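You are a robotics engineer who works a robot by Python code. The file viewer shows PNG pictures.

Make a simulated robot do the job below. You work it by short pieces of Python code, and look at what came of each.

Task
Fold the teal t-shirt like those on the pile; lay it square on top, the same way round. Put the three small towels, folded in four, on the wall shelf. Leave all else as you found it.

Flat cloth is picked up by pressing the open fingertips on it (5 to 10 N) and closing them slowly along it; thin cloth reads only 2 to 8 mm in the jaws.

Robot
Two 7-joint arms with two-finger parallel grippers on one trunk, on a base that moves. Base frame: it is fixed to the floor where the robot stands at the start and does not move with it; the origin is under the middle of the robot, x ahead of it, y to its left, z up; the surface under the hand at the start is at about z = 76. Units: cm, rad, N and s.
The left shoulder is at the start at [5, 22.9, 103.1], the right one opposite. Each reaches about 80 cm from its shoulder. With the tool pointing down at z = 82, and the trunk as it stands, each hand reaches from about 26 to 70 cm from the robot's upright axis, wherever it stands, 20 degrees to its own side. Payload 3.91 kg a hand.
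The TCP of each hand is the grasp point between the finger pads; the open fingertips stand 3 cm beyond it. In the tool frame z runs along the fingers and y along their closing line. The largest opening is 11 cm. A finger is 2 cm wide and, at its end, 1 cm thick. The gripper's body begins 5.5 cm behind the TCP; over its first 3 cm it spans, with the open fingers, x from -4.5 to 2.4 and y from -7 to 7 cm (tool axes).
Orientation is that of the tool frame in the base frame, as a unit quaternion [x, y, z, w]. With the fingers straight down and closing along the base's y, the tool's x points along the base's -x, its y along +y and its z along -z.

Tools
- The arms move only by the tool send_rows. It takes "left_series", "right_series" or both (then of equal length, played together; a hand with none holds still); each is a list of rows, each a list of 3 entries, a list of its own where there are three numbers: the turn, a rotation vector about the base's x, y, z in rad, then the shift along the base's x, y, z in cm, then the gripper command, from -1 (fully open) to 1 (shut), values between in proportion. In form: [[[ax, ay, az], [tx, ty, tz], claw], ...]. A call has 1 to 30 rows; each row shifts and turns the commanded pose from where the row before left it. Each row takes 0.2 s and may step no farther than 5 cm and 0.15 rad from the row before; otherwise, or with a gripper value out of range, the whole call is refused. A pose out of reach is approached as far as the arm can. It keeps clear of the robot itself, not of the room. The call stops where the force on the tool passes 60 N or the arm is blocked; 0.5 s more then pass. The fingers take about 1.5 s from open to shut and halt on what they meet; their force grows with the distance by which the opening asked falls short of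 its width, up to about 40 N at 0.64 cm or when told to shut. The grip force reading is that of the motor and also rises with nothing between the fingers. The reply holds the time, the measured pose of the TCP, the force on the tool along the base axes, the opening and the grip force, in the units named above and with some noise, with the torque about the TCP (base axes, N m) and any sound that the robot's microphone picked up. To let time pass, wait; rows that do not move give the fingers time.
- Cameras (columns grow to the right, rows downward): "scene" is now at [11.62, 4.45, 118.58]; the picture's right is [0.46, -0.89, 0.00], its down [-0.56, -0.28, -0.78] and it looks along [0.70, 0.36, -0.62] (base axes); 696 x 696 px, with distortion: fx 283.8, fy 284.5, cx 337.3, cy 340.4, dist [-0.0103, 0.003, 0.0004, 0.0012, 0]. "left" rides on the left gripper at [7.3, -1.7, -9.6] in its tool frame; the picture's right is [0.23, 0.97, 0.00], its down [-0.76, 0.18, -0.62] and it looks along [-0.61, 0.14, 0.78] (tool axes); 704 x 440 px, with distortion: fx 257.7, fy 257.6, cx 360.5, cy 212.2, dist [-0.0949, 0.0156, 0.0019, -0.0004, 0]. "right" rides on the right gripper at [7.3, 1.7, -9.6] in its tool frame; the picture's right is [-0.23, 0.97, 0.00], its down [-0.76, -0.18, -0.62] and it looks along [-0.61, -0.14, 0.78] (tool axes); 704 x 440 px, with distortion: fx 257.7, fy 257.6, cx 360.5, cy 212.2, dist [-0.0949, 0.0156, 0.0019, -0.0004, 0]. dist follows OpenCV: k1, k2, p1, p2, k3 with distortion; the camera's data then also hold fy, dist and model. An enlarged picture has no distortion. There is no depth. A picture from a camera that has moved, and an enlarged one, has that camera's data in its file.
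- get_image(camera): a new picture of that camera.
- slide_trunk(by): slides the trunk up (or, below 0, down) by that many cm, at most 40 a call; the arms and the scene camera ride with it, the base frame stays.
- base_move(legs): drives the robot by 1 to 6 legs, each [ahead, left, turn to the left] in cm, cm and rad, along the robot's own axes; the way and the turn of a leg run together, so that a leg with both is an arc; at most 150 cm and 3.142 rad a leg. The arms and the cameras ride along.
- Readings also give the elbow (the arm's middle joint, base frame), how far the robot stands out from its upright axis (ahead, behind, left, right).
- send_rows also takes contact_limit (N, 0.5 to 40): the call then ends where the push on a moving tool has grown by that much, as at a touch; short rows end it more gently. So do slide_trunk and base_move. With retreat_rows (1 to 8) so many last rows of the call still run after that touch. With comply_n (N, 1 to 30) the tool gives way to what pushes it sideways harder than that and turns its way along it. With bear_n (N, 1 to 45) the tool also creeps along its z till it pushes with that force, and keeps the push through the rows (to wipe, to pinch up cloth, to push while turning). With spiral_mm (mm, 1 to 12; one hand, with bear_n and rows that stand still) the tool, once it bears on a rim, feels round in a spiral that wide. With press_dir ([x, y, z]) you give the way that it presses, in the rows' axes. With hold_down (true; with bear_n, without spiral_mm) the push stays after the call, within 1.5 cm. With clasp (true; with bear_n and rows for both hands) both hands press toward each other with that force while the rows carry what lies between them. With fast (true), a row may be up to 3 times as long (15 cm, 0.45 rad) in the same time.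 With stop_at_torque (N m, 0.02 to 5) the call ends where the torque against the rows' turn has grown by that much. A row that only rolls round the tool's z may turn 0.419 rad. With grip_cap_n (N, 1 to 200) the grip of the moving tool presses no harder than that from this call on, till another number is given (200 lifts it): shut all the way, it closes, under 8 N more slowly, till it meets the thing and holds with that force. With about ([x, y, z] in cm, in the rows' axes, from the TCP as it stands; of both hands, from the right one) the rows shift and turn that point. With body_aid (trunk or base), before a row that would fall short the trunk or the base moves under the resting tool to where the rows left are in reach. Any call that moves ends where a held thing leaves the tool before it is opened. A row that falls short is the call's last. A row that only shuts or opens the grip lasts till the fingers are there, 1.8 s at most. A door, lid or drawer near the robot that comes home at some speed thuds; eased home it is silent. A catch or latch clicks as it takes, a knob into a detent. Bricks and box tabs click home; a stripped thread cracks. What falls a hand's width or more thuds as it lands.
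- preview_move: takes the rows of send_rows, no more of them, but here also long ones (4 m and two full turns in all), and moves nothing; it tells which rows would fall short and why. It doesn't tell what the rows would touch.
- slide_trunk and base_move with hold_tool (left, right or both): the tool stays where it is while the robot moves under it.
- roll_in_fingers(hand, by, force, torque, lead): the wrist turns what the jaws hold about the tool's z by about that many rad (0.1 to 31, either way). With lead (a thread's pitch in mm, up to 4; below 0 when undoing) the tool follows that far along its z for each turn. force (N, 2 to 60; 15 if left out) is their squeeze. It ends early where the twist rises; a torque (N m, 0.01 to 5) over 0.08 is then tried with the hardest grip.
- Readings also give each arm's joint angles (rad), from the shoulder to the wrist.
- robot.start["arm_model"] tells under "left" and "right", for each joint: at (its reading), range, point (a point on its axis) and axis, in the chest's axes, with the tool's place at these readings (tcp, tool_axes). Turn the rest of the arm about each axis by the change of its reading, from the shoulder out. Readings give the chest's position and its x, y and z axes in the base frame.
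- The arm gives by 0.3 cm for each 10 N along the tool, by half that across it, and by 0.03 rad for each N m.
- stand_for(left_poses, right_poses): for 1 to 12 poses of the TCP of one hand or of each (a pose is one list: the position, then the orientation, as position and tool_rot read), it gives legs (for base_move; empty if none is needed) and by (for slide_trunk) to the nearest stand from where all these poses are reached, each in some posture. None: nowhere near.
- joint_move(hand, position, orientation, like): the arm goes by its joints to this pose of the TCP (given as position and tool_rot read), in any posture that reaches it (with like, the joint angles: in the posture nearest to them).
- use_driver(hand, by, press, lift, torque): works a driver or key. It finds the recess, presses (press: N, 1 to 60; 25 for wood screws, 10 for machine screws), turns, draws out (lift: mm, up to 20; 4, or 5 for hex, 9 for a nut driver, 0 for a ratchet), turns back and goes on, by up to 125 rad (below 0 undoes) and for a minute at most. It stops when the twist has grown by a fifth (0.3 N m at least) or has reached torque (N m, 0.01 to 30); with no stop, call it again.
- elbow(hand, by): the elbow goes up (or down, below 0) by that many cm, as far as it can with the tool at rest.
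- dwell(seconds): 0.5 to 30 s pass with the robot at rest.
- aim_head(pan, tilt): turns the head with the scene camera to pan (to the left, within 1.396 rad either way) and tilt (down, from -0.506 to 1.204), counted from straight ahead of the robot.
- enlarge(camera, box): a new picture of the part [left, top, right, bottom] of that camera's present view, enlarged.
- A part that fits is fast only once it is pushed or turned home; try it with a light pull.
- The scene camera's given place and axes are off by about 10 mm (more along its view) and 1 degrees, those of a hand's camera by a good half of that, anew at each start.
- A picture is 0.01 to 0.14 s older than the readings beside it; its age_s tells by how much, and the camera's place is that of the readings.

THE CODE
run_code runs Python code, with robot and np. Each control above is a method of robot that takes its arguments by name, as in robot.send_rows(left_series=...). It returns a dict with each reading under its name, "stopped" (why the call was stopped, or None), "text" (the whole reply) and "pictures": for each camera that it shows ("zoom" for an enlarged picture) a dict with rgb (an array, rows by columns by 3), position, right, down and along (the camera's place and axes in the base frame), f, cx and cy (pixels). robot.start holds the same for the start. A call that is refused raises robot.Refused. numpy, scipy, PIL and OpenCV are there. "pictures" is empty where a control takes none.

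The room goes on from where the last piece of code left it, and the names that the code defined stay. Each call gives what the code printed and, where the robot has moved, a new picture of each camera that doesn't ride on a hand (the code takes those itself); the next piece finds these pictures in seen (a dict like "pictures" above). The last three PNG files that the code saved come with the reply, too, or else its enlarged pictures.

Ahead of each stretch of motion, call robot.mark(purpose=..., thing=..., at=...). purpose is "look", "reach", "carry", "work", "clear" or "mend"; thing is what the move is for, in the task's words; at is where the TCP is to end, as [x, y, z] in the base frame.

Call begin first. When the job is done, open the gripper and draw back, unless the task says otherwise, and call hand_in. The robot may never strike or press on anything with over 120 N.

Request:
begin()

```text
The code runs in /workdir/runs/start0.
time_s: 0.0
left_position: [40.02, 35.42, 98.41]
left_tool_rot: [0.005, 1.0, 0.001, 0.001]
left_force: [0.0, 0.0, 0.0]
left_wrist_torque: [0.0, 0.0, 0.0]
left_opening: 11.0
left_gripper_force: 0.1
left_joint angles: [2.44, 1.173, -2.161, 1.855, -1.215, 1.705, -2.543]
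left_elbow: [14.6, 50.79, 112.71]
right_position: [41.61, 1.56, 99.06]
right_tool_rot: [0.003, 1.0, 0.003, 0.0]
right_force: [0.0, 0.0, 0.0]
right_wrist_torque: [0.0, 0.0, 0.0]
right_opening: 11.0
right_gripper_force: 0.0
right_joint angles: [1.915, 0.204, -1.515, 1.546, -1.234, 1.695, -1.761]
right_elbow: [33.9, -27.29, 113.49]
trunk travel left (down, up): [-25.1, 25.2]
robot x, y, heading: [0.23, 0.17, 0.001]
stands out: [46.0, 30.0, 58.0, 33.0]
chest position: [0.01, -0.0, 103.07]
chest axes: [[1.0, 0.0, 0.0], [0.0, 1.0, 0.0], [0.0, 0.0, 1.0]]
head pan, tilt: [0.473, 0.674]
at 0 s; pictures: scene
```

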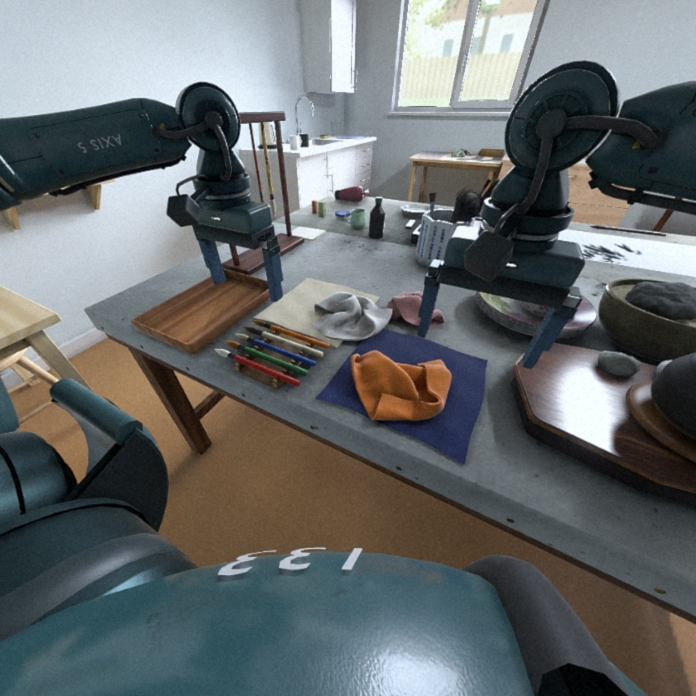

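```python
import json
from PIL import Image
print(robot.start.keys())
for k,v in robot.start.items():
    if k not in('pictures',): print(k, v if k!='text' else '')
p=robot.start['pictures']['scene']
print({k:(v if k!='rgb' else v.shape) for k,v in p.items()})
def save(p,name,s=1):
    im=Image.fromarray(np.asarray(p['rgb']).astype(np.uint8))
    if s!=1: im=im.resize((int(im.width*s),int(im.height*s)),Image.LANCZOS)
    im.save(name)
l=robot.get_image(camera='left');r=robot.get_image(camera='right')
print(l['text'])
save(l['pictures']['left'],'l.png');save(r['pictures']['right'],'r.png')
```

```text
dict_keys(['stopped', 'text', 'time_s', 'left_position', 'left_tool_rot', 'left_force', 'left_wrist_torque', 'left_opening', 'left_gripper_force', 'left_joint angles', 'left_elbow', 'right_position', 'right_tool_rot', 'right_force', 'right_wrist_torque', 'right_opening', 'right_gripper_force', 'right_joint angles', 'right_elbow', 'trunk travel left (down, up)', 'robot x, y, heading', 'stands out', 'chest position', 'chest axes', 'head pan, tilt', 'pictures', 'arm_model'])
stopped None
text 
time_s 0.0
left_position [40.02, 35.42, 98.41]
left_tool_rot [0.005, 1.0, 0.001, 0.001]
left_force [0.0, 0.0, 0.0]
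left_wrist_torque [0.0, 0.0, 0.0]
left_opening 11.0
left_gripper_force 0.1
left_joint angles [2.44, 1.173, -2.161, 1.855, -1.215, 1.705, -2.543]
left_elbow [14.6, 50.79, 112.71]
right_position [41.61, 1.56, 99.06]
right_tool_rot [0.003, 1.0, 0.003, 0.0]
right_force [0.0, 0.0, 0.0]
right_wrist_torque [0.0, 0.0, 0.0]
right_opening 11.0
right_gripper_force 0.0
right_joint angles [1.915, 0.204, -1.515, 1.546, -1.234, 1.695, -1.761]
right_elbow [33.9, -27.29, 113.49]
trunk travel left (down, up) [-25.1, 25.2]
robot x, y, heading [0.23, 0.17, 0.001]
stands out [46.0, 30.0, 58.0, 33.0]
chest position [0.01, -0.0, 103.07]
chest axes [[1.0, 0.0, 0.0], [0.0, 1.0, 0.0], [0.0, 0.0, 1.0]]
head pan, tilt [0.473, 0.674]
arm_model {'left': {'at': [2.4398, 1.17234, -2.16089, 1.85476, -1.21475, 1.70466, -2.54207], 'range': [[-1.15192, 2.96706], [-0.40143, 2.56563], [-2.56563, 2.56563], [0.03491, 2.51327], [-2.86234, 2.86234], [-2.00713, 2.00713], [-3.00197, 3.00197]], 'point': [[5.0, 16.46, 0.0], [5.0, 22.9, 0.0], [7.33, 31.47, 2.76], [14.6, 50.83, 9.64], [23.4, 46.97, 11.62], [39.97, 35.38, 14.34], [39.98, 35.39, 8.84]], 'axis': [[0.0, -1.0, 0.0], [-0.7637, 0.0, 0.6455], [-0.2505, -0.9217, -0.2963], [0.3035, 0.2159, -0.928], [-0.8123, 0.5677, -0.1336], [0.5726, 0.8199, 0.0023], [-0.0014, -0.0019, 1.0]], 'slides': [False, False, False, False, False, False, False], 'tcp': [40.0, 35.42, -4.66], 'tool_axes': [[-0.9999, 0.0101, -0.0014], [0.0101, 0.9999, 0.0019], [0.0014, 0.0019, -1.0]]}, 'right': {'at': [1.9148, 0.2049, -1.51477, 1.54689, -1.23412, 1.69524, -1.76086], 'range': [[-1.15192, 2.96706], [-0.40143, 2.56563], [-2.56563, 2.56563], [0.03491, 2.51327], [-2.86234, 2.86234], [-2.00713, 2.00713], [-3.00197, 3.00197]], 'point': [[5.0, -16.46, 0.0], [5.0, -22.9, 0.0], [13.57, -24.79, 3.07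], [33.92, -27.25, 10.48], [37.62, -18.37, 12.37], [41.58, 1.47, 15.0], [41.59, 1.49, 9.5]], 'axis': [[0.0, -1.0, 0.0], [0.3372, 0.0, -0.9414], [0.9217, -0.2035, 0.3302], [-0.3474, -0.0548, 0.9361], [0.1943, 0.9724, 0.129], [-0.9806, 0.1959, 0.0004], [0.0006, 0.005, -1.0]], 'slides': [False, False, False, False, False, False, False], 'tcp': [41.59, 1.56, -4.0], 'tool_axes': [[-1.0, 0.0071, -0.0005], [0.0071, 1.0, 0.005], [0.0006, 0.005, -1.0]]}}
{'position': array([ 11.62,   4.45, 118.58]), 'right': array([ 0.4556, -0.8902,  0.    ]), 'down': array([-0.5558, -0.2845, -0.7811]), 'along': array([ 0.6953,  0.3559, -0.6244]), 'f': 283.8, 'cx': 337.3, 'cy': 340.4, 'fy': 284.5, 'dist': array([-0.0103,  0.003 ,  0.0004,  0.0012,  0.    ]), 'model': 'radial', 'age_s': 0.016, 'rgb': (696, 696, 3)}
taken
at 0 s; pictures: l.png, r.png
```

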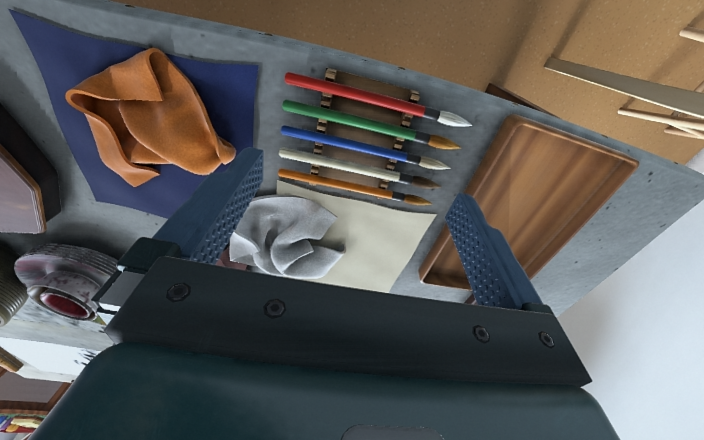

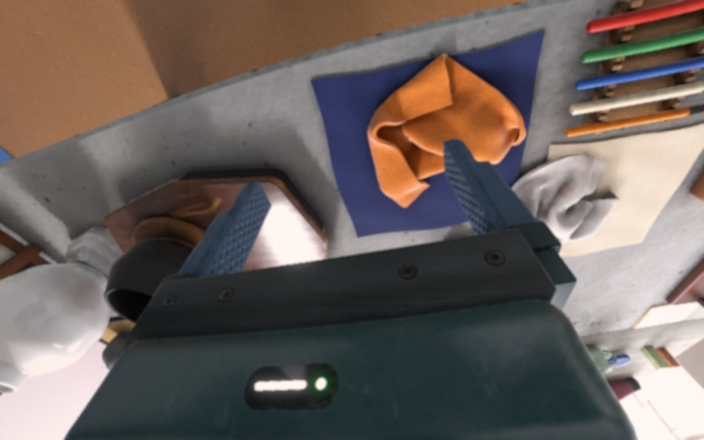

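```python
robot.mark(purpose="look", thing="the teal t-shirt, the pile and the wall shelf", at=[40,35.4,98.4])
r=robot.aim_head(pan=1.396, tilt=0.45)
print(r['text'])
print(r['pictures'].keys())
```

```text
time_s: 1.6
left_position: [40.02, 35.42, 98.41]
left_tool_rot: [0.005, 1.0, 0.001, 0.001]
left_force: [0.1, 0.0, 0.0]
left_wrist_torque: [0.01, 0.01, 0.0]
left_opening: 11.0
left_gripper_force: 0.0
left_joint angles: [2.44, 1.173, -2.161, 1.855, -1.215, 1.705, -2.543]
left_elbow: [14.6, 50.79, 112.71]
right_position: [41.61, 1.56, 99.06]
right_tool_rot: [0.003, 1.0, 0.003, 0.0]
right_force: [0.0, -0.1, -0.1]
right_wrist_torque: [0.01, 0.01, 0.0]
right_opening: 11.0
right_gripper_force: 0.1
right_joint angles: [1.915, 0.204, -1.515, 1.546, -1.234, 1.695, -1.761]
right_elbow: [33.9, -27.29, 113.49]
trunk travel left (down, up): [-25.1, 25.2]
robot x, y, heading: [0.23, 0.17, 0.001]
stands out: [46.0, 30.0, 58.0, 33.0]
chest position: [0.01, -0.0, 103.07]
chest axes: [[1.0, 0.0, 0.0], [0.0, 1.0, 0.0], [0.0, 0.0, 1.0]]
head pan, tilt: [1.395, 0.45]
dict_keys([])
at 2 s; pictures: scene
```

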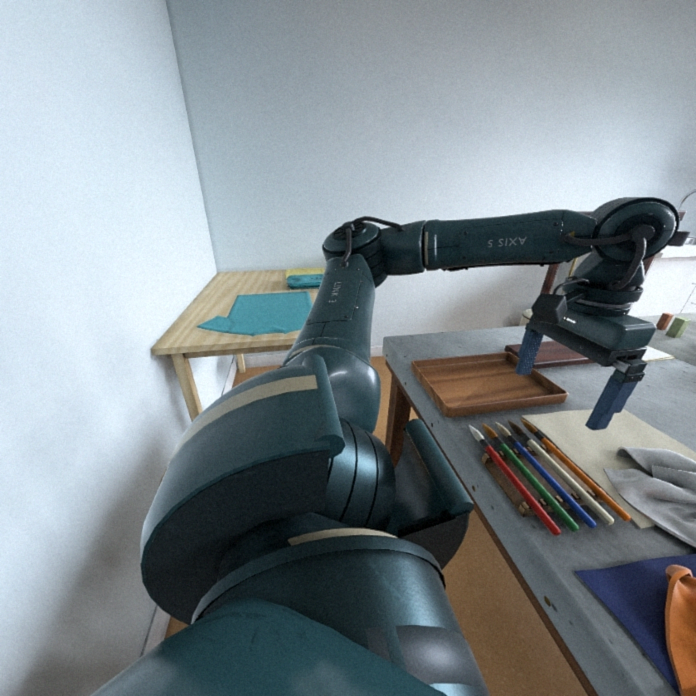

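```python
import cv2
from scipy.spatial.transform import Rotation as R
def ray(p,u,v):
    K=np.array([[p['f'],0,p['cx']],[0,p.get('fy',p['f']),p['cy']],[0,0,1]])
    d=p.get('dist')
    if d is None: d=np.zeros(5)
    xy=cv2.undistortPointsIter(np.array([[[u,v]]],float),K,np.array(d,float),None,None,(cv2.TERM_CRITERIA_COUNT|cv2.TERM_CRITERIA_EPS,50,1e-9))[0,0]
    w=np.array(p['along'])+xy[0]*np.array(p['right'])+xy[1]*np.array(p['down'])
    return w/np.linalg.norm(w)
def onz(p,u,v,z):
    w=ray(p,u,v);o=np.array(p['position'],float)
    return o+w*(z-o[2])/w[2]
def proj(p,P):
    P=np.atleast_2d(np.array(P,float))-np.array(p['position'])
    c=np.stack([P@np.array(p['right']),P@np.array(p['down']),P@np.array(p['along'])],1)
    x=c[:,0]/c[:,2];y=c[:,1]/c[:,2]
    d=p.get('dist')
    if d is None: d=np.zeros(5)
    r2=x*x+y*y
    k=1+d[0]*r2+d[1]*r2*r2+d[4]*r2**3
    xd=x*k+2*d[2]*x*y+d[3]*(r2+2*x*x);yd=y*k+d[2]*(r2+2*y*y)+2*d[3]*x*y
    return np.stack([p['f']*xd+p['cx'],p.get('fy',p['f'])*yd+p['cy']],1)
def tri(obs):
    A=np.zeros((3,3));b=np.zeros(3)
    for p,u,v in obs:
        w=ray(p,u,v);M=np.eye(3)-np.outer(w,w);A+=M;b+=M@np.array(p['position'])
    X=np.linalg.solve(A,b)
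    return X,[float(np.linalg.norm((np.eye(3)-np.outer(ray(p,u,v),ray(p,u,v)))@(X-p['position']))) for p,u,v in obs]
np.set_printoptions(precision=2,suppress=True)
S0=robot.start['pictures']['scene'];S1=seen['scene']
print({k:(v if k!='rgb' else v.shape) for k,v in S1.items()})
for n,(u,v) in dict(c1=(152,349),c2=(218,272),shirt=(262,315),gt=(384,338)).items(): print(n,onz(S1,u,v,76))
print('wall floor',onz(S1,170,620,0),onz(S1,237,372,0),onz(S1,380,357,0))
z=robot.enlarge(camera='scene',box=[140,220,400,420]);Z1=z['pictures']['zoom']
print({k:(v if k!='rgb' else v.shape) for k,v in Z1.items()})
```

```text
{'position': array([  4.77,  10.39, 120.87]), 'right': array([ 0.98, -0.18,  0.  ]), 'down': array([-0.08, -0.43, -0.9 ]), 'along': array([ 0.16,  0.89, -0.44]), 'f': 283.8, 'cx': 337.3, 'cy': 340.4, 'fy': 284.5, 'dist': array([-0.01,  0.  ,  0.  ,  0.  ,  0.  ]), 'model': 'radial', 'age_s': 0.031, 'rgb': (696, 696, 3)}
c1 [-42.89 106.24  76.  ]
c2 [-44.46 229.09  76.  ]
shirt [ -7.51 133.15  76.  ]
gt [ 38.36 100.69  76.  ]
wall floor [-41.22  61.9    0.  ] [-40.28 213.62   0.  ] [ 79.4  217.19   0.  ]
{'position': array([  4.77,  10.39, 120.87]), 'right': array([ 0.98, -0.18,  0.  ]), 'down': array([-0.08, -0.43, -0.9 ]), 'along': array([ 0.16,  0.89, -0.44]), 'f': 754.7, 'cx': 529.2, 'cy': 402.7, 'age_s': 0.031, 'rgb': (696, 696, 3)}
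at 2 s; pictures: 006_zoom.png
```

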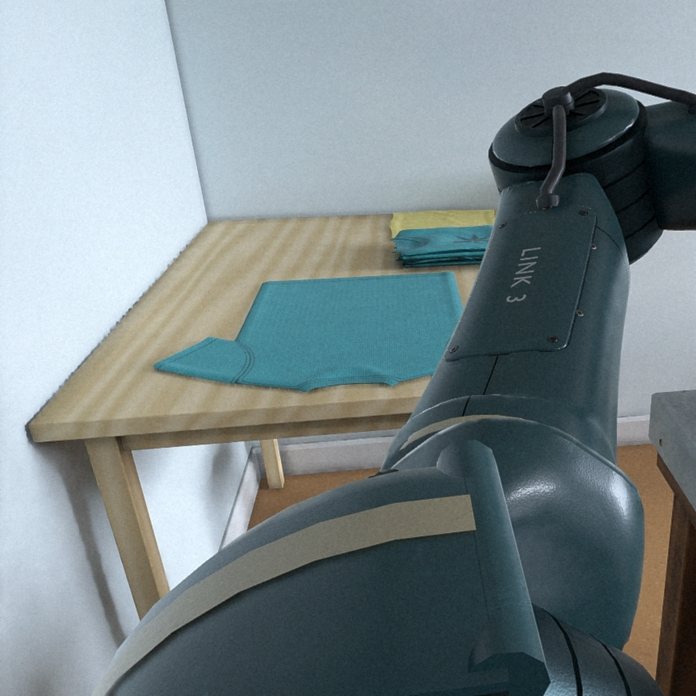

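```python
robot.mark(purpose="look", thing="the room to turn toward the t-shirt's table", at=[40,35.4,98.4])
r=robot.aim_head(pan=-1.2, tilt=0.6)
print(r['head pan, tilt'])
```

```text
[-1.201, 0.6]
at 4 s; pictures: scene
```

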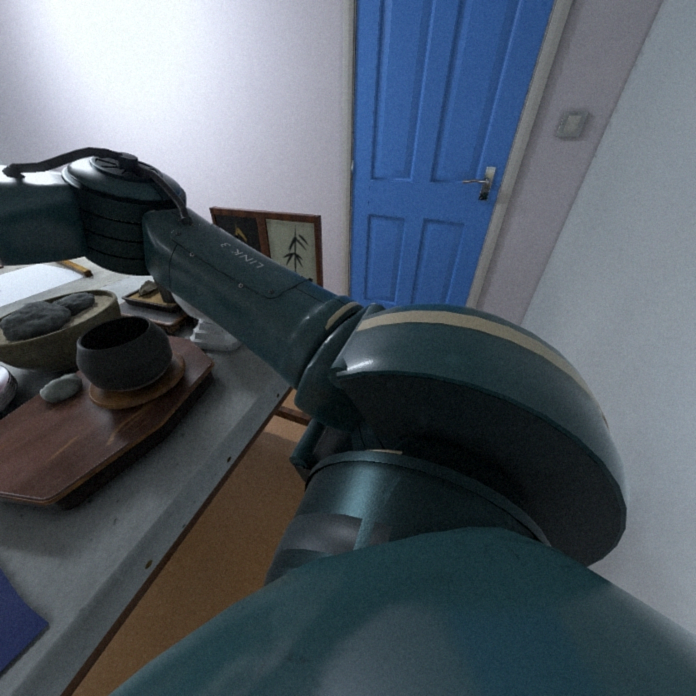

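```python
S2=seen['scene']
save(S0,'s0.png',2);save(S1,'s1.png',2);save(S2,'s2.png',2)
for n,(u,v) in dict(wood_corner=(59,317),wood_edge=(0,288),wood_e2=(0,347),g_corner=(86,309),g_corner2=(100,330),g_edge=(400,470),g_edge2=(696,600),g_far=(290,225),t2a=(291,215),t2b=(330,195)).items(): print(n,onz(S0,u,v,76))
for n,(u,v) in dict(e1=(75,690),e2=(285,400)).items(): print(n,onz(S2,u,v,76))
for n,(u,v) in dict(f1=(270,412),f2=(305,425)).items(): print(n,onz(S2,u,v,0))
for n,(u,v) in dict(g1=(384,338),g2=(386,360),g3=(590,690),g4=(520,326)).items(): print(n,onz(S1,u,v,76))
for n,(u,v) in dict(leg=(202,452),wallfloor=(80,355),w2=(105,340)).items(): print(n,onz(S0,u,v,0))
```

```text
wood_corner [ 33.7  100.56  76.  ]
wood_edge [ 33.92 136.3   76.  ]
wood_e2 [20.5  98.67 76.  ]
g_corner [39.36 98.27 76.  ]
g_corner2 [35.33 84.37 76.  ]
g_edge [35.17  5.73 76.  ]
g_edge2 [ 35.9  -28.33  76.  ]
g_far [128.96  90.61  76.  ]
t2a [143.82 100.21  76.  ]
t2b [195.76 104.28  76.  ]
e1 [31.62 -3.35 76.  ]
e2 [ 31.69 -44.14  76.  ]
f1 [ 78.92 -94.36   0.  ]
f2 [ 57.23 -93.46   0.  ]
g1 [ 38.36 100.69  76.  ]
g2 [33.75 84.95 76.  ]
g3 [32.1  16.23 76.  ]
g4 [ 96.46 101.96  76.  ]
leg [44.45 89.76  0.  ]
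wallfloor [ 56.15 210.78   0.  ]
w2 [ 72.54 212.15  -0.  ]
at 4 s; pictures: s0.png, s1.png, s2.png
```

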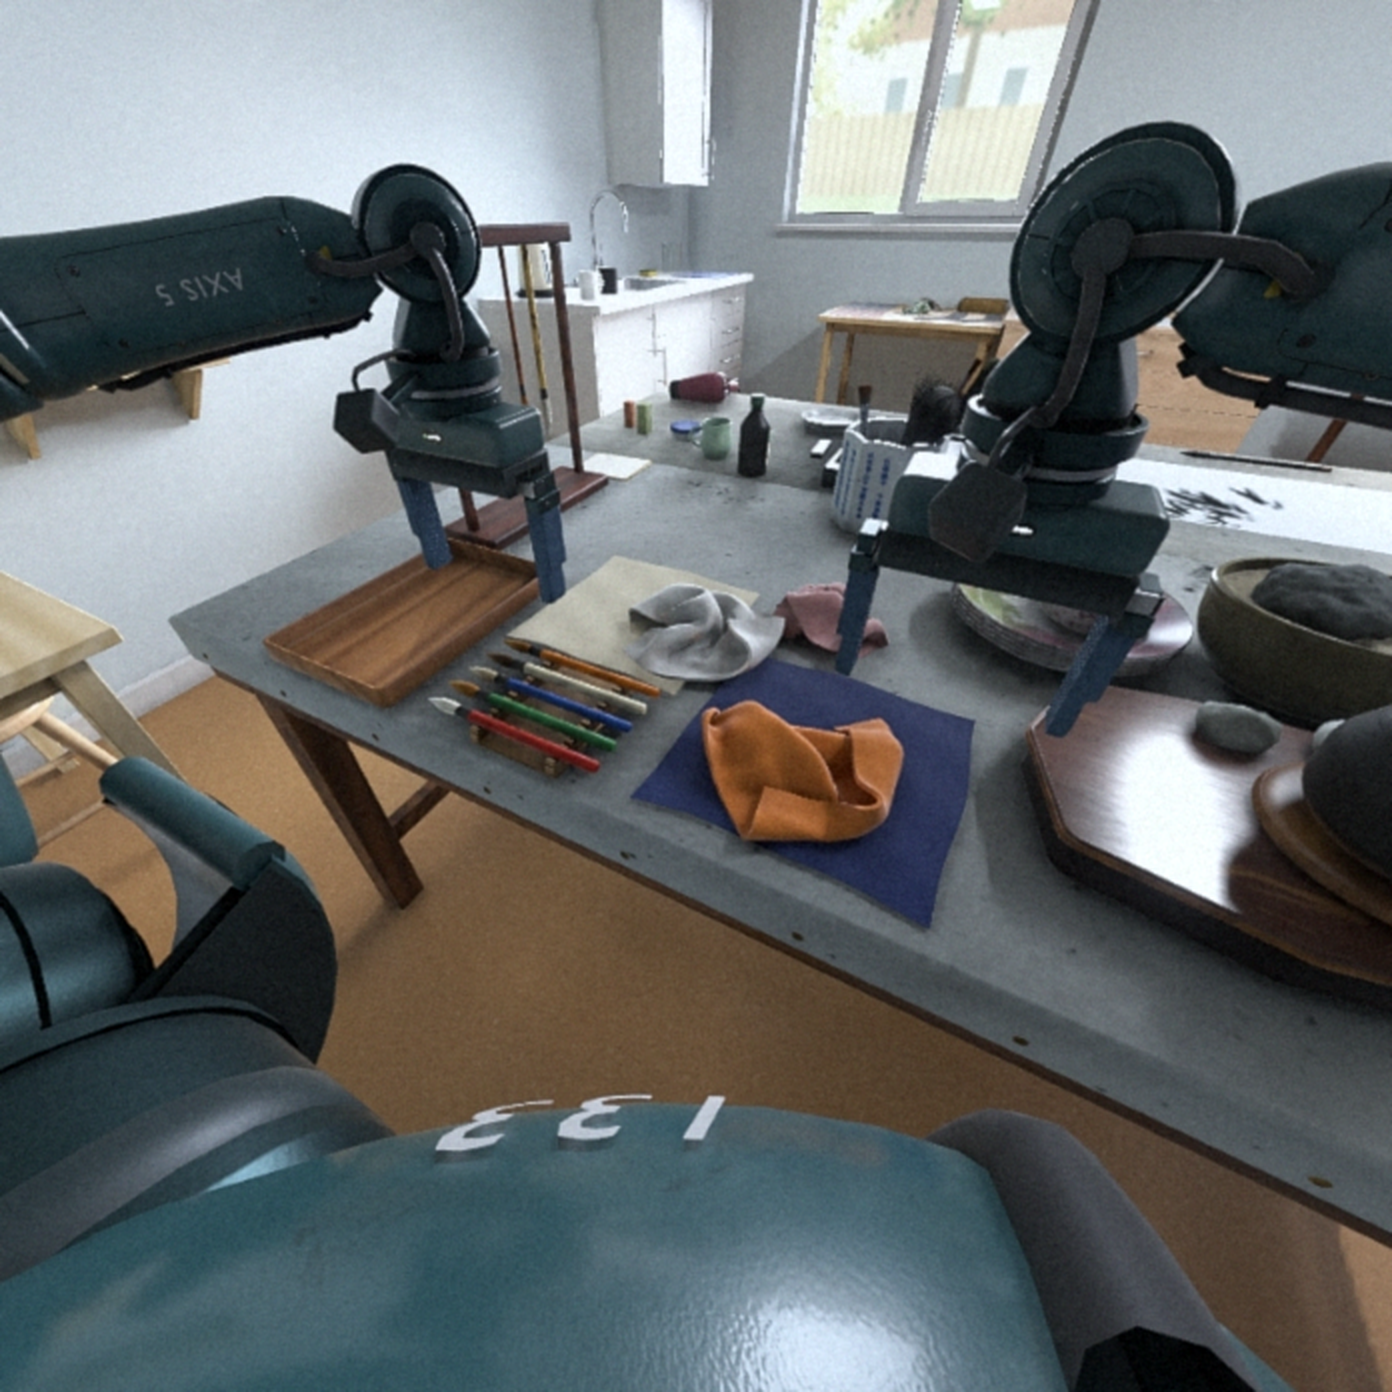

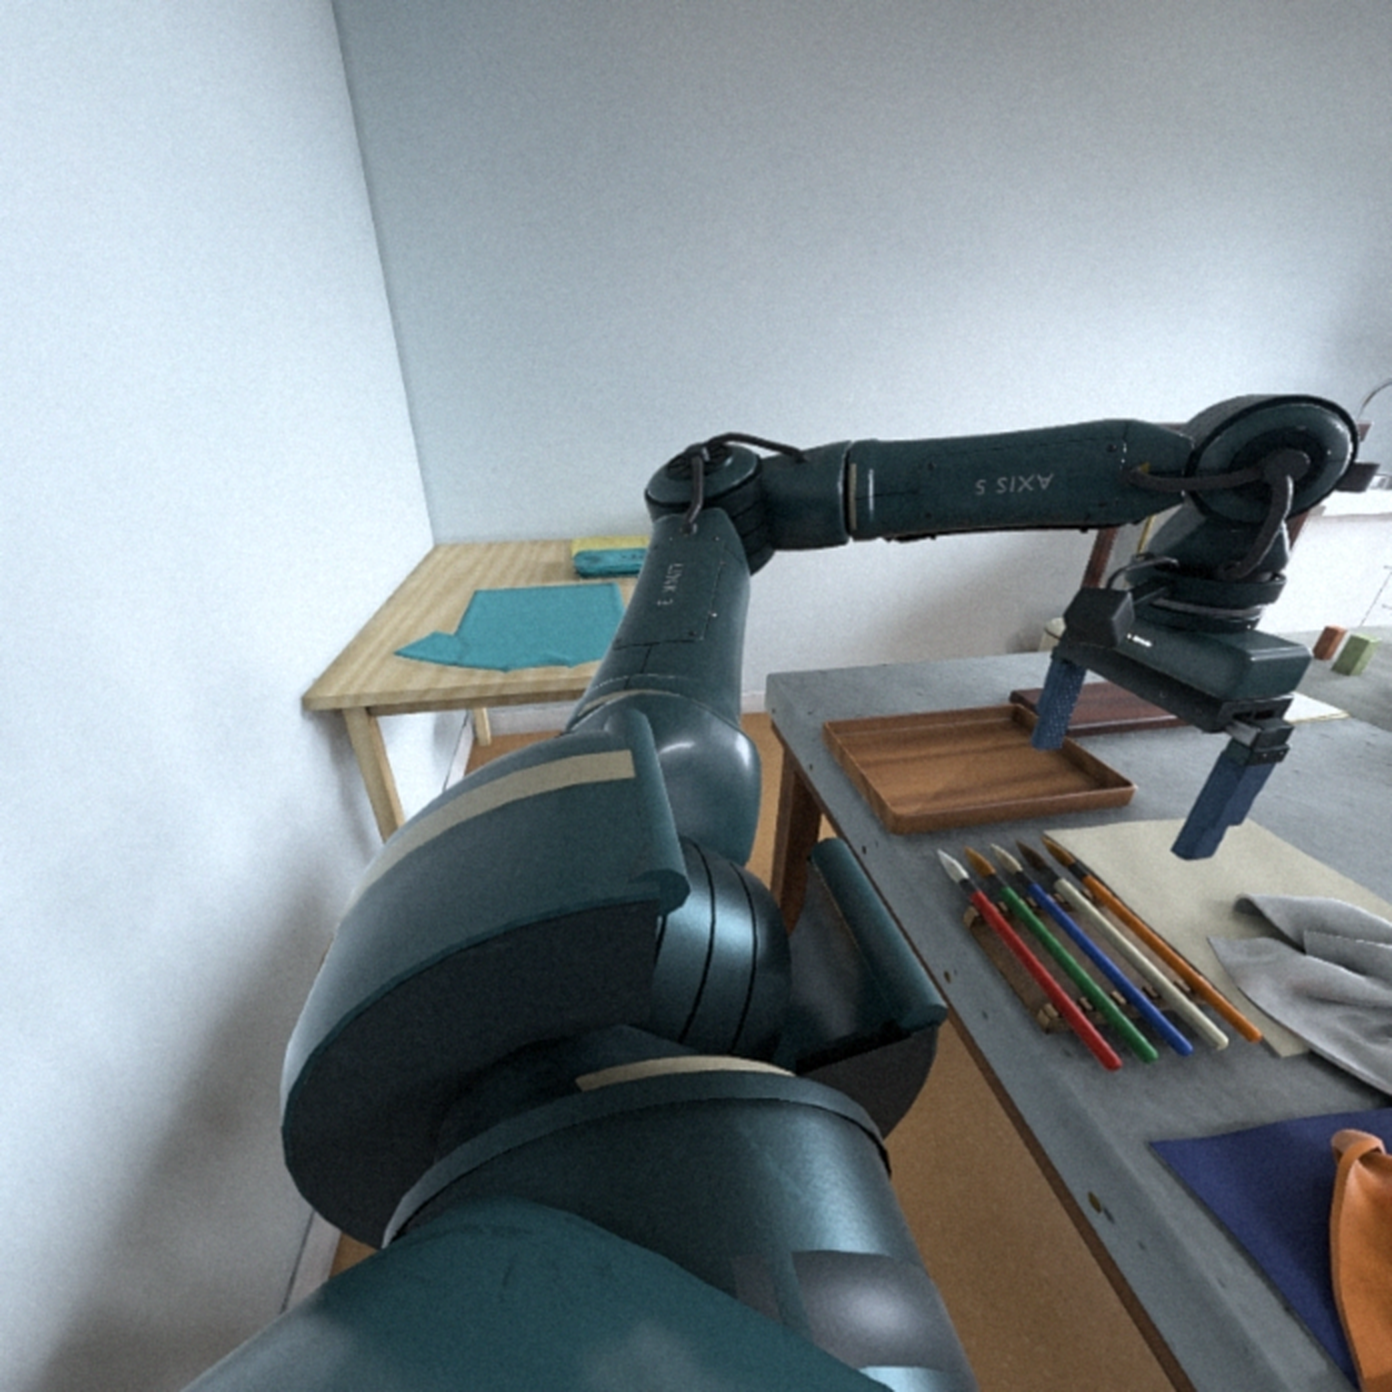

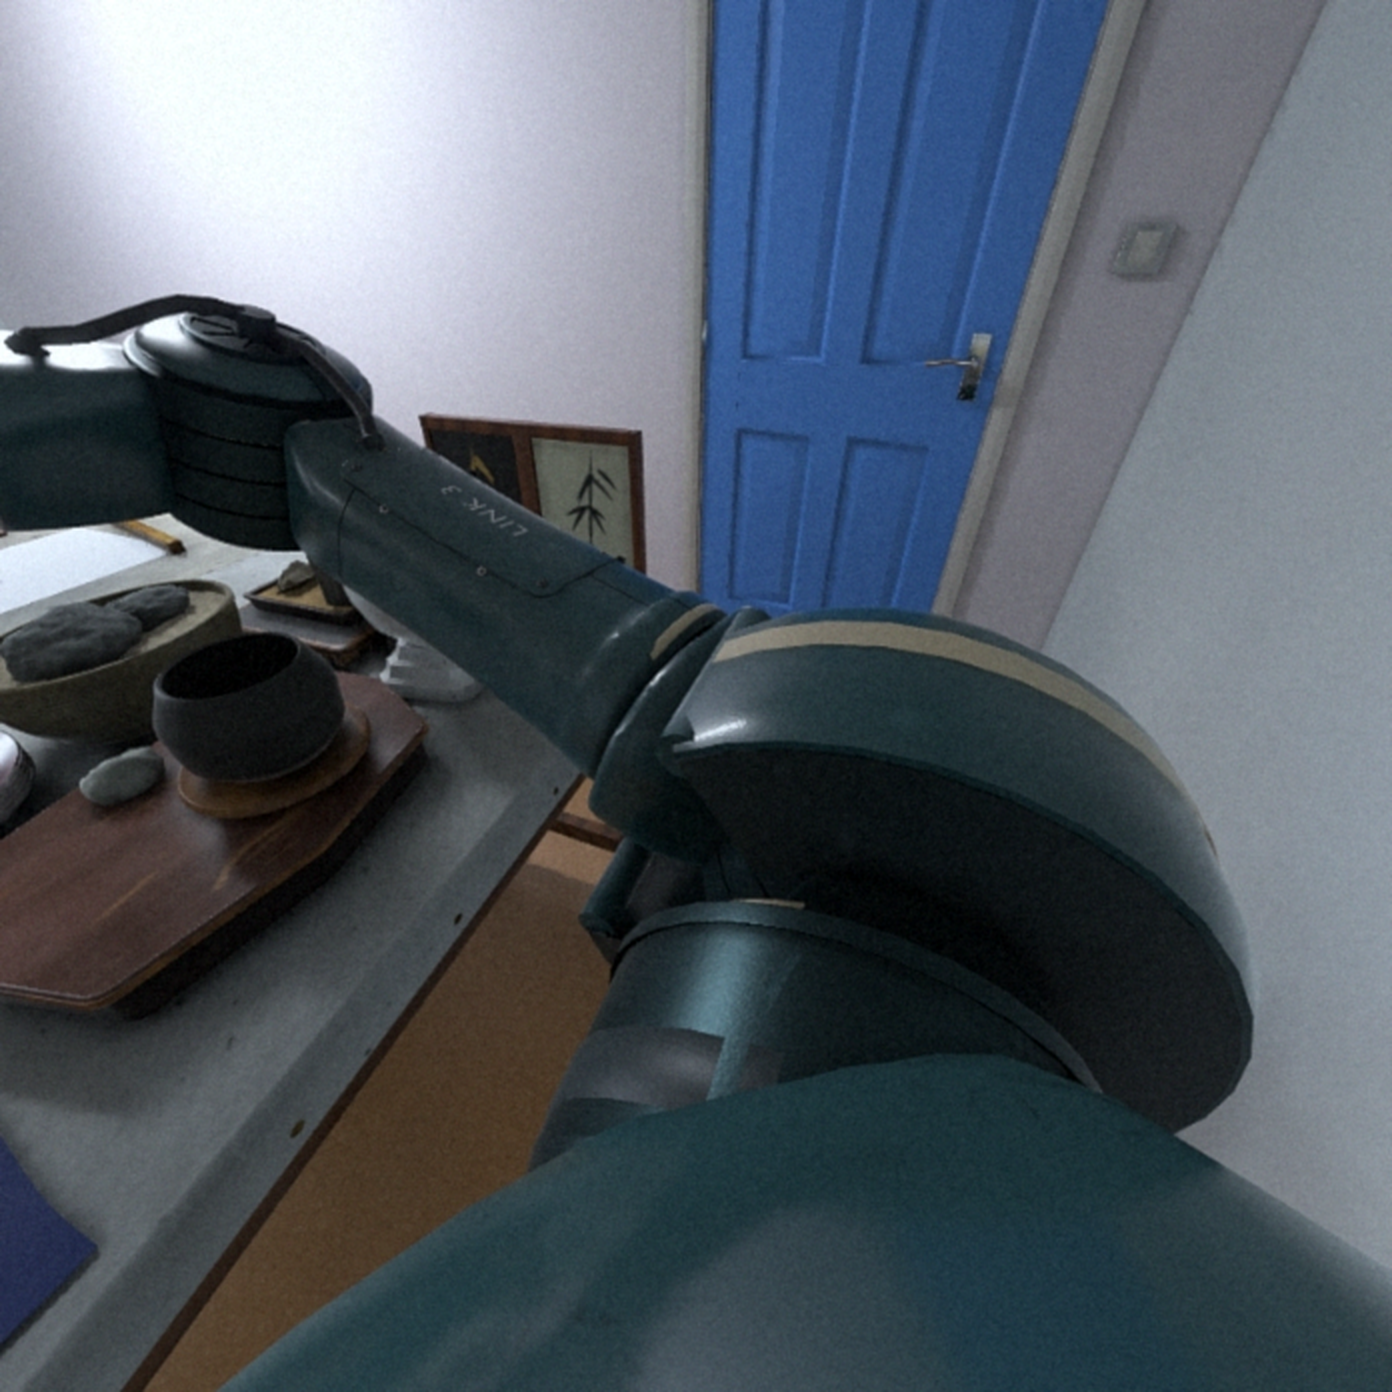

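```python
def onplane(p,u,v,ax,val):
    w=ray(p,u,v);o=np.array(p['position'],float)
    return o+w*(val-o[ax])/w[ax]
for u,v in [(522,325),(600,140),(660,3)]: print('corner',onplane(S2,u,v,0,-41))
for y in(-150,-170,-190):
    print(y,'door',onplane(S2,352,200,1,y),onplane(S2,497,200,1,y),'handle',onplane(S2,487,182,1,y),'switch',onplane(S2,572,124,1,y))
print('screen',onplane(S2,321,216,1,-94),onplane(S2,210,208,1,-94))
print('shelf',onplane(S0,97,209,1,212),onplane(S0,113,181,1,212),onplane(S0,16,228,1,212), onplane(S0,113,181,1,195))
AM=robot.start['arm_model']
def fk(hand,q,full=False):
    m=AM[hand];T=np.eye(4);pts=[]
    for i in range(7):
        a=np.array(m['axis'][i]);a=a/np.linalg.norm(a);pt=np.array(m['point'][i])
        pts.append((T@np.r_[pt,1])[:3])
        Rm=R.from_rotvec(a*(q[i]-m['at'][i])).as_matrix()
        Ti=np.eye(4);Ti[:3,:3]=Rm;Ti[:3,3]=pt-Rm@pt
        T=T@Ti
    tcp=(T@np.r_[m['tcp'],1])[:3];Rt=T[:3,:3]@np.array(m['tool_axes']).T
    return (tcp,Rt,np.array(pts)) if full else (tcp,Rt)
print(fk('left',AM['left']['at'],True))
print(fk('left',[0,0,0,0,0,0,0],True))
print(fk('right',[0,0,0,0,0,0,0],True))
z=robot.enlarge(camera='scene',box=[150,170,400,440])
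```

```text
corner [ -41.   -174.51   36.25]
corner [ -41.   -175.64  121.64]
corner [ -41.   -175.27  157.68]
-150 door [  53.74 -150.     98.31] [  -7.77 -150.    101.55] handle [  -2.4  -150.    107.73] switch [ -23.9  -150.    125.75]
-170 door [  60.45 -170.     95.32] [  -9.82 -170.     99.02] handle [  -3.68 -170.    106.08] switch [ -28.24 -170.    126.66]
-190 door [  67.16 -190.     92.34] [ -11.86 -190.     96.49] handle [  -4.95 -190.    104.43] switch [ -32.57 -190.    127.58]
screen [ 44.78 -94.   101.75] [ 87.5  -94.   101.57]
shelf [105.33 212.    75.45] [120.75 212.    87.78] [ 66.61 212.    75.2 ] [111.81 195.    90.3 ]
(array([40.  , 35.42, -4.66]), array([[-1.  ,  0.01,  0.  ],
       [ 0.01,  1.  ,  0.  ],
       [-0.  ,  0.  , -1.  ]]), array([[ 5.  , 16.46,  0.  ],
       [ 5.  , 22.9 ,  0.  ],
       [ 7.33, 31.47,  2.76],
       [14.6 , 50.83,  9.64],
       [23.4 , 46.97, 11.62],
       [39.97, 35.38, 14.34],
       [39.98, 35.39,  8.84]]))
(array([  5.  ,  22.91, -80.01]), array([[-1., -0.,  0.],
       [-0.,  1., -0.],
       [-0., -0., -1.]]), array([[  5.  ,  16.46,   0.  ],
       [  5.  ,  22.9 ,   0.  ],
       [  5.  ,  22.9 ,  -9.3 ],
       [  7.  ,  22.9 , -31.  ],
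       [  4.99,  22.9 , -40.61],
       [  5.  ,  22.91, -61.01],
       [  5.  ,  22.91, -66.51]]))
(array([  5.01, -22.89, -80.  ]), array([[-1., -0.,  0.],
       [-0.,  1.,  0.],
       [ 0.,  0., -1.]]), array([[  5.  , -16.46,   0.  ],
       [  5.  , -22.9 ,   0.  ],
       [  5.  , -22.9 ,  -9.3 ],
       [  7.  , -22.9 , -31.  ],
       [  5.  , -22.9 , -40.6 ],
       [  5.01, -22.9 , -61.  ],
       [  5.01, -22.89, -66.5 ]]))
at 4 s; pictures: 009_zoom.png
```

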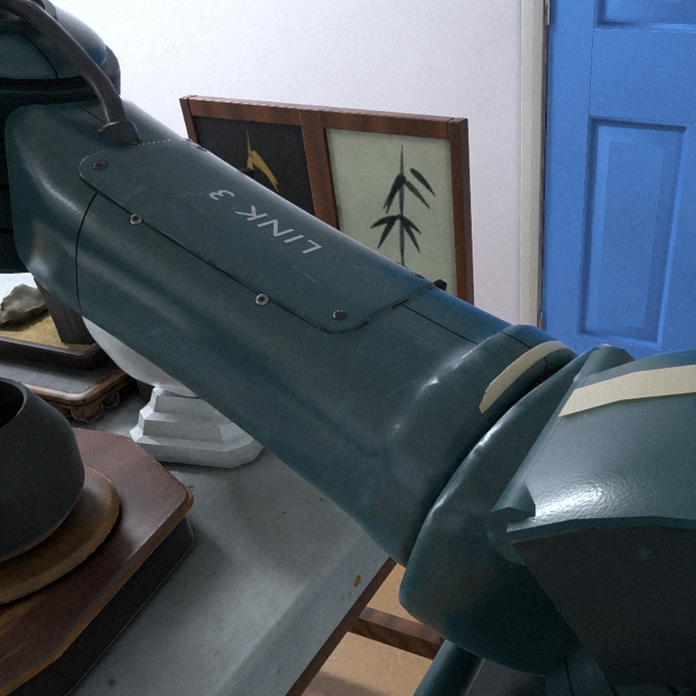

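```python
from scipy.optimize import least_squares
RD=np.diag([-1.,1,-1])
def ik(hand,pos,Rt,q0,elb=None,we=0.02):
    rg=np.array(AM[hand]['range'])
    def f(q):
        t,Rm,pts=fk(hand,q,True)
        e=[*(t-pos),*(30*R.from_matrix(Rm@Rt.T).as_rotvec())]
        if elb is not None: e+=list(we*(pts[3]-elb))
        e+=list(0.01*(q-q0))
        return e
    s=least_squares(f,np.clip(q0,rg[:,0]+.03,rg[:,1]-.03),bounds=(rg[:,0]+.02,rg[:,1]-.02))
    t,Rm,pts=fk(hand,s.x,True)
    return s.x,np.linalg.norm(t-pos),np.linalg.norm(R.from_matrix(Rm@Rt.T).as_rotvec()),pts[3]
QT={}
for hand,s in(('left',1),('right',-1)):
    for q6 in(1.8,-1.8):
        print(hand,q6,fk(hand,[0,0,0,1.8,0,q6,0])[0])
    q,e1,e2,el=ik(hand,np.array([30,s*20,-38]),RD,np.array([0,0.1,0,1.9,0,1.8,0.]),np.array([0,s*25,-30]))
    print(hand,q,e1,e2,el);QT[hand]=q
    q0=np.array(AM[hand]['at'])
    for a in np.linspace(0,1,9):
        t,Rm,pts=fk(hand,q0+(q-q0)*a,True);print('  ',t+[0,0,128],Rm[:,2],pts[3]+[0,0,128])
print('bust',onz(z['pictures']['zoom'],195,455,76),onz(z['pictures']['zoom'],262,455,76),onz(z['pictures']['zoom'],132,445,76))
```

```text
left 1.8 [28.27 22.91 -9.09]
left -1.8 [ 36.68  22.91 -45.13]
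left [-0.07  0.35 -0.32  2.19 -2.81  1.99 -2.64] 0.011929033419309057 0.0003899484472837907 [  4.88  32.87 -29.42]
   [ 40.    35.42 123.34] [ 0.  0. -1.] [ 14.6   50.83 137.64]
   [ 42.01  32.72 119.37] [ 0.    0.18 -0.98] [ 19.43  49.19 136.13]
   [ 43.41  28.72 114.86] [ 0.05  0.26 -0.96] [ 23.76  47.28 132.37]
   [ 43.69  23.96 110.18] [ 0.11  0.25 -0.96] [ 26.63  45.16 126.65]
   [ 42.81  19.33 105.86] [ 0.15  0.17 -0.97] [ 27.28  42.89 119.67]
   [ 41.09  15.89 102.09] [ 0.16  0.07 -0.98] [ 25.27  40.49 112.36]
   [38.78 14.6  98.51] [ 0.15 -0.01 -0.99] [ 20.57  38.01 105.76]
   [35.49 15.98 94.51] [ 0.1  -0.04 -0.99] [ 13.53  35.46 100.9 ]
   [30.   20.   89.99] [ 0. -0. -1.] [ 4.88 32.87 98.58]
right 1.8 [ 28.26 -22.89  -9.09]
right -1.8 [ 36.67 -22.89 -45.13]
right [-0.07  0.35 -0.32  2.19 -2.81  1.99 -2.64] 0.011932745797898662 0.0003897780349329521 [  4.9  -32.87 -29.42]
   [ 41.59   1.56 124.  ] [ 0.    0.01 -1.  ] [ 33.92 -27.25 138.48]
   [ 41.24   2.   119.16] [-0.02  0.06 -1.  ] [ 35.49 -27.84 131.35]
   [ 40.88   2.03 114.88] [-0.03  0.14 -0.99] [ 35.31 -28.46 124.07]
   [ 40.61   1.35 110.89] [-0.03  0.22 -0.98] [ 33.4  -29.13 117.06]
   [ 40.3   -0.36 106.85] [-0.    0.28 -0.96] [ 29.87 -29.82 110.72]
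   [ 39.6   -3.34 102.54] [ 0.03  0.29 -0.96] [ 24.93 -30.55 105.43]
   [37.96 -7.7  97.99] [ 0.05  0.25 -0.97] [ 18.87 -31.31 101.51]
   [ 34.87 -13.35  93.57] [ 0.05  0.15 -0.99] [ 12.06 -32.08  99.17]
   [ 30.   -20.    89.99] [ 0.  0. -1.] [  4.9  -32.87  98.58]
bust [ 58.48 -54.14  76.  ] [ 52.09 -56.62  76.  ] [ 65.84 -53.2   76.  ]
at 4 s; pictures: none, as the robot has not moved
```

```python
def Rtool(yaw=0,fwd=0,side=0):
    # fwd>0: fingers lean ahead (+x); side>0: fingers lean to +y; then yaw about z
    return R.from_rotvec([0,0,yaw]).as_matrix()@R.from_rotvec([side,0,0]).as_matrix()@R.from_rotvec([0,-fwd,0]).as_matrix()@RD
for hand,s in(('left',1),('right',-1)):
    q,e1,e2,el=ik(hand,np.array([36,s*20,-35]),Rtool(0,0.25),np.array([0,0.1,0,1.9,0,-1.8,0.]),np.array([0,s*24,-30]),0.1)
    print(hand,q,e1,e2,el);QT[hand]=q
    q0=np.array(AM[hand]['at'])
    for a in np.linspace(0,1,9):
        t,Rm,pts=fk(hand,q0+(q-q0)*a,True);print('  ',t+[0,0,128],Rm[:,2],pts[3]+[0,0,128])
```

```text
left [-0.06  0.02 -0.12  2.2  -0.01 -1.89  0.12] 0.058158061962414936 0.00118913895247818 [  5.07  23.41 -31.06]
   [ 40.    35.42 123.34] [ 0.  0. -1.] [ 14.6   50.83 137.64]
   [ 43.93  20.29 121.55] [ 0.11 -0.39 -0.92] [ 20.3   48.49 136.74]
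   [ 43.41   5.56 123.11] [ 0.07 -0.79 -0.61] [ 25.58  45.64 132.95]
   [ 42.15  -3.88 128.71] [ 0.08 -0.99 -0.11] [ 29.15  42.39 126.68]
   [ 44.55  -5.33 134.44] [ 0.3  -0.89  0.35] [ 30.04  38.86 118.85]
   [ 50.62   0.18 133.8 ] [ 0.71 -0.55  0.44] [ 27.74  35.13 110.71]
   [ 54.78   8.77 123.41] [ 0.98 -0.17  0.06] [ 22.33  31.27 103.61]
   [ 50.43  16.17 106.96] [ 0.83  0.04 -0.56] [14.42 27.35 98.73]
   [35.95 20.01 92.97] [ 0.25 -0.   -0.97] [ 5.07 23.41 96.94]
right [-0.06  0.02 -0.12  2.2  -0.01 -1.89  0.12] 0.05823937287105966 0.0011907905629934816 [  5.08 -23.41 -31.06]
   [ 41.59   1.56 124.  ] [ 0.    0.01 -1.  ] [ 33.92 -27.25 138.48]
   [ 34.9   12.61 123.98] [-0.3   0.55 -0.78] [ 35.65 -26.6  131.44]
   [ 31.54  18.24 131.36] [-0.42  0.88 -0.22] [ 35.67 -26.01 124.16]
   [ 35.41  17.   139.64] [-0.2   0.91  0.38] [ 33.96 -25.48 117.04]
   [ 44.8   10.12 141.65] [0.31 0.69 0.65] [ 30.58 -24.99 110.5 ]
   [ 53.79   0.54 134.2 ] [0.8  0.38 0.46] [ 25.72 -24.55 104.91]
   [ 56.33  -8.71 119.62] [ 0.99  0.11 -0.06] [ 19.61 -24.14 100.61]
   [ 49.82 -15.69 103.89] [ 0.77 -0.01 -0.63] [ 12.6  -23.77  97.89]
   [ 35.95 -20.01  92.97] [ 0.25  0.   -0.97] [  5.08 -23.41  96.94]
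at 4 s; pictures: none, as the robot has not moved
```

```python
def quat(Rm): return [float(x) for x in R.from_matrix(Rm).as_quat()]
KEYS=['time_s','stopped','left_position','left_tool_rot','left_force','left_opening','left_joint angles','left_elbow','right_position','right_tool_rot','right_force','right_opening','right_joint angles','right_elbow','robot x, y, heading','stands out','chest position','head pan, tilt']
ST={}
def show(r,keys=KEYS):
    ST.update({k:v for k,v in r.items() if k not in('pictures',)})
    for k in keys:
        if k in r: print(k,r[k],end=' | ')
    extra=[k for k in r if k not in robot.start]
    print({k:r[k] for k in extra})
robot.mark(purpose="reach", thing="the teal t-shirt (arms tucked for the drive round the grey table)", at=[36,-20,93])
r=robot.slide_trunk(by=24);show(r)
cz=r['chest position'][2]
r=robot.joint_move(hand='right',position=[36,-20,cz-35],orientation=quat(Rtool(0,0.25)),like=list(map(float,QT['right'])));show(r)
robot.mark(purpose="reach", thing="the teal t-shirt (arms tucked for the drive round the grey table)", at=[36,20,93])
r=robot.joint_move(hand='left',position=[36,20,cz-35],orientation=quat(Rtool(0,0.25)),like=list(map(float,QT['left'])));show(r)
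print(r['text'])
```

```text
time_s 8.0 | stopped None | left_position [39.99, 35.43, 122.35] | left_tool_rot [0.005, 1.0, 0.001, 0.001] | left_force [-0.1, -0.2, 0.1] | left_opening 11.0 | left_joint angles [2.436, 1.175, -2.157, 1.855, -1.216, 1.705, -2.541] | left_elbow [14.59, 50.81, 136.6] | right_position [41.63, 1.56, 122.98] | right_tool_rot [0.003, 1.0, 0.003, 0.0] | right_force [0.2, 0.0, 0.1] | right_opening 11.0 | right_joint angles [1.915, 0.206, -1.518, 1.546, -1.234, 1.693, -1.761] | right_elbow [33.89, -27.3, 137.5] | robot x, y, heading [0.23, 0.17, 0.001] | stands out [46.0, 30.0, 58.0, 33.0] | chest position [0.03, -0.01, 127.05] | head pan, tilt [-1.201, 0.6] | {}
time_s 14.1 | stopped None | left_position [39.98, 35.42, 122.42] | left_tool_rot [0.005, 1.0, 0.001, 0.001] | left_force [0.1, -0.1, 0.4] | left_opening 11.0 | left_joint angles [2.438, 1.173, -2.157, 1.855, -1.215, 1.707, -2.541] | left_elbow [14.59, 50.79, 136.71] | right_position [35.99, -20.01, 92.03] | right_tool_rot [-0.002, 0.992, 0.002, 0.125] | right_force [0.1, -0.1, 0.1] | right_opening 11.0 | right_joint angles [-0.059, 0.03, -0.12, 2.201, -0.005, -1.89, 0.119] | right_elbow [5.2, -23.6, 96.0] | robot x, y, heading [0.23, 0.17, 0.001] | stands out [45.0, 30.0, 58.0, 30.0] | chest position [0.02, -0.01, 127.05] | head pan, tilt [-1.201, 0.6] | {}
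time_s 20.2 | stopped None | left_position [35.99, 20.02, 92.02] | left_tool_rot [-0.002, 0.992, -0.001, 0.124] | left_force [-0.1, 0.0, 0.2] | left_opening 11.0 | left_joint angles [-0.058, 0.03, -0.12, 2.199, -0.007, -1.892, 0.126] | left_elbow [5.2, 23.59, 96.0] | right_position [36.01, -20.01, 92.05] | right_tool_rot [-0.002, 0.992, 0.002, 0.125] | right_force [0.2, -0.2, -0.2] | right_opening 11.0 | right_joint angles [-0.059, 0.03, -0.12, 2.201, -0.005, -1.888, 0.119] | right_elbow [5.09, -23.6, 96.0] | robot x, y, heading [0.23, 0.17, 0.001] | stands out [39.0, 30.0, 30.0, 30.0] | chest position [0.02, -0.01, 127.08] | head pan, tilt [-1.201, 0.6] | {}
time_s: 20.2
left_position: [35.99, 20.02, 92.02]
left_tool_rot: [-0.002, 0.992, -0.001, 0.124]
left_force: [-0.1, 0.0, 0.2]
left_wrist_torque: [0.01, -0.01, -0.02]
left_opening: 11.0
left_gripper_force: 0.1
left_joint angles: [-0.058, 0.03, -0.12, 2.199, -0.007, -1.892, 0.126]
left_elbow: [5.2, 23.59, 96.0]
right_position: [36.01, -20.01, 92.05]
right_tool_rot: [-0.002, 0.992, 0.002, 0.125]
right_force: [0.2, -0.2, -0.2]
right_wrist_torque: [0.02, 0.03, -0.02]
right_opening: 11.0
right_gripper_force: 0.1
right_joint angles: [-0.059, 0.03, -0.12, 2.201, -0.005, -1.888, 0.119]
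right_elbow: [5.09, -23.6, 96.0]
trunk travel left (down, up): [-49.1, 1.2]
robot x, y, heading: [0.23, 0.17, 0.001]
stands out: [39.0, 30.0, 30.0, 30.0]
chest position: [0.02, -0.01, 127.08]
chest axes: [[1.0, 0.0, 0.0], [0.0, 1.0, 0.0], [0.0, 0.0, 1.0]]
head pan, tilt: [-1.201, 0.6]
at 20 s; pictures: scene
```

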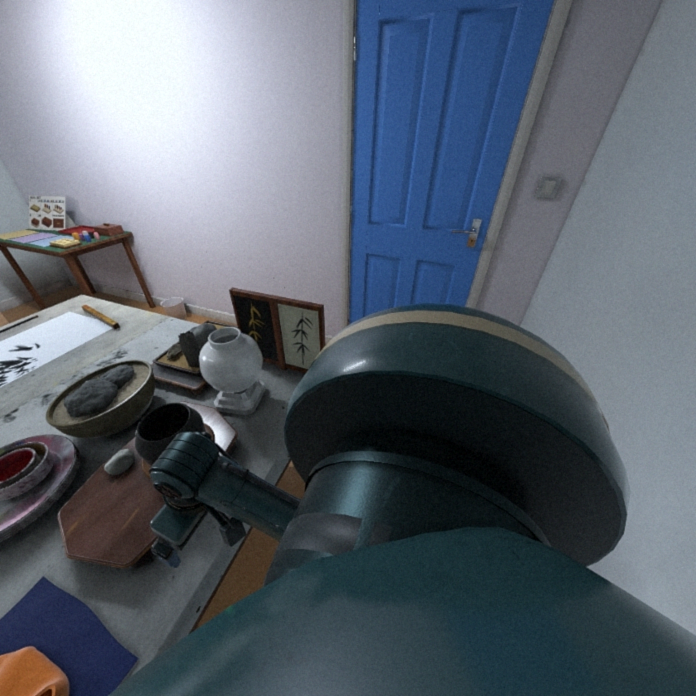

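```python
S3=seen['scene']
print('screen near top',tri([(S2,321,216),(S3,324,305)]))
print('screen far top',tri([(S2,210,208),(S3,230,289)]))
print('handle',tri([(S2,487,182),(S3,474,232)]))
print('switch',tri([(S2,572,124),(S3,548,187)]))
for n,(u,v) in dict(wf1=(190,317),wf2=(228,325),wf3=(110,300),leg=(152,306),leg2=(44,308),bin=(175,318)).items(): print(n,onz(S3,u,v,0))
for n,(u,v) in dict(t1=(80,295),t2=(205,324),t3=(300,380),vase=(240,410),t4=(0,328),e=(195,630),e2=(290,462)).items(): print(n,onz(S3,u,v,76))
z=robot.enlarge(camera='scene',box=[0,170,350,520])
```

```text
screen near top (array([ 36.81, -76.48, 105.4 ]), [0.05702905434795082, 0.05702905434796773])
screen far top (array([ 69.52, -75.51, 105.48]), [0.2129131338998882, 0.21291313389990005])
handle (array([  -4.72, -186.46,  104.73]), [0.007783259062207218, 0.0077832590622095325])
switch (array([ -32.01, -187.99,  127.48]), [0.12622844658051463, 0.12622844658051585])
wf1 [ 237.85 -189.45    0.  ]
wf2 [ 191.13 -190.71    0.  ]
wf3 [ 353.44 -186.62    0.  ]
leg [ 295.43 -193.15    0.  ]
leg2 [ 402.35 -147.22    0.  ]
bin [ 250.64 -182.35    0.  ]
t1 [191.4 -90.9  76. ]
t2 [103.79 -91.46  76.  ]
t3 [ 45.47 -73.6   76.  ]
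vase [ 56.51 -54.65  76.  ]
t4 [188.92 -54.91  76.  ]
e [ 33.37 -11.54  76.  ]
e2 [ 33.48 -44.82  76.  ]
at 20 s; pictures: 014_zoom.png
```

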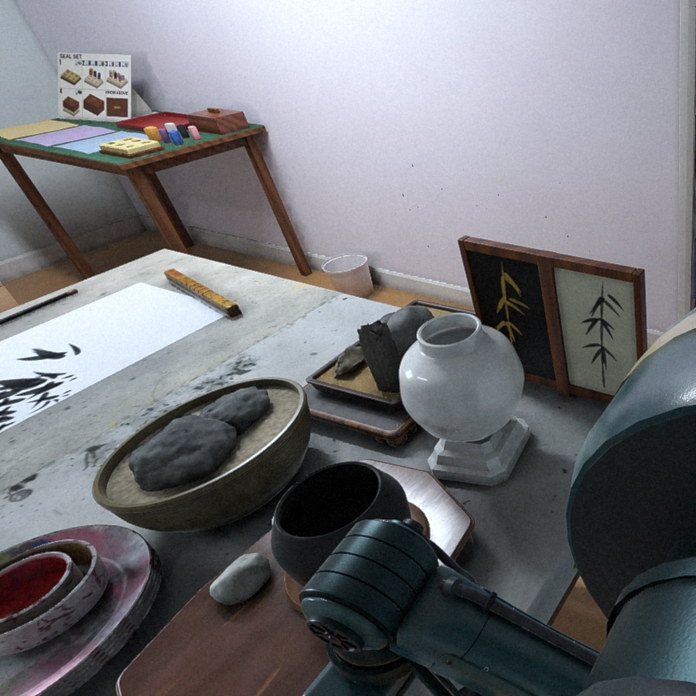

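```python
robot.mark(purpose="reach", thing="the teal t-shirt (drive round the grey table)", at=[27,-152,86])
rows=[[[0,0.1,0],[-3,0,-3],-1]]*2
print(robot.preview_move(left_series=rows,right_series=rows)['text'])
r=robot.send_rows(left_series=rows,right_series=rows);show(r)
if r['stands out'][0]<=36 and max(r['stands out'][2:])<36:
    r=robot.base_move(legs=[[-3,-45,0]]);show(r)
```

```text
every row is in reach
time_s 21.1 | stopped None | left_position [29.95, 20.0, 86.06] | left_tool_rot [0.003, 1.0, 0.001, 0.025] | left_force [0.0, -0.1, 0.4] | left_opening 11.0 | left_joint angles [-0.211, 0.038, -0.126, 2.145, 0.002, -1.88, 0.127] | left_elbow [0.39, 23.81, 96.41] | right_position [30.01, -20.03, 86.02] | right_tool_rot [-0.002, 1.0, 0.001, 0.026] | right_force [0.5, 0.0, 0.3] | right_opening 11.0 | right_joint angles [-0.211, 0.037, -0.122, 2.143, 0.007, -1.876, 0.126] | right_elbow [0.39, -23.79, 96.41] | robot x, y, heading [0.23, 0.17, 0.001] | stands out [34.0, 30.0, 30.0, 30.0] | chest position [0.03, -0.01, 127.09] | head pan, tilt [-1.201, 0.6] | {"left joints allow a turn about the tool's z of": [4.189, -0.175], "right joints allow a turn about the tool's z of": [0.175, -4.189]}
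time_s 25.6 | stopped None | left_position [27.0, -25.53, 86.06] | left_tool_rot [0.005, 1.0, 0.001, 0.025] | left_force [-0.2, 0.1, 0.1] | left_opening 11.0 | left_joint angles [-0.209, 0.038, -0.127, 2.143, 0.002, -1.88, 0.127] | left_elbow [-2.49, -21.49, 96.41] | right_position [26.8, -65.54, 86.06] | right_tool_rot [0.002, 1.0, 0.001, 0.026] | right_force [0.0, -0.2, 0.1] | right_opening 11.0 | right_joint angles [-0.211, 0.037, -0.122, 2.143, 0.007, -1.878, 0.126] | right_elbow [-2.79, -69.2, 96.4] | robot x, y, heading [-3.08, -45.46, -0.009] | stands out [34.0, 30.0, 30.0, 30.0] | chest position [-3.09, -45.32, 127.08] | head pan, tilt [-1.201, 0.6] | {}
at 26 s; pictures: scene
```

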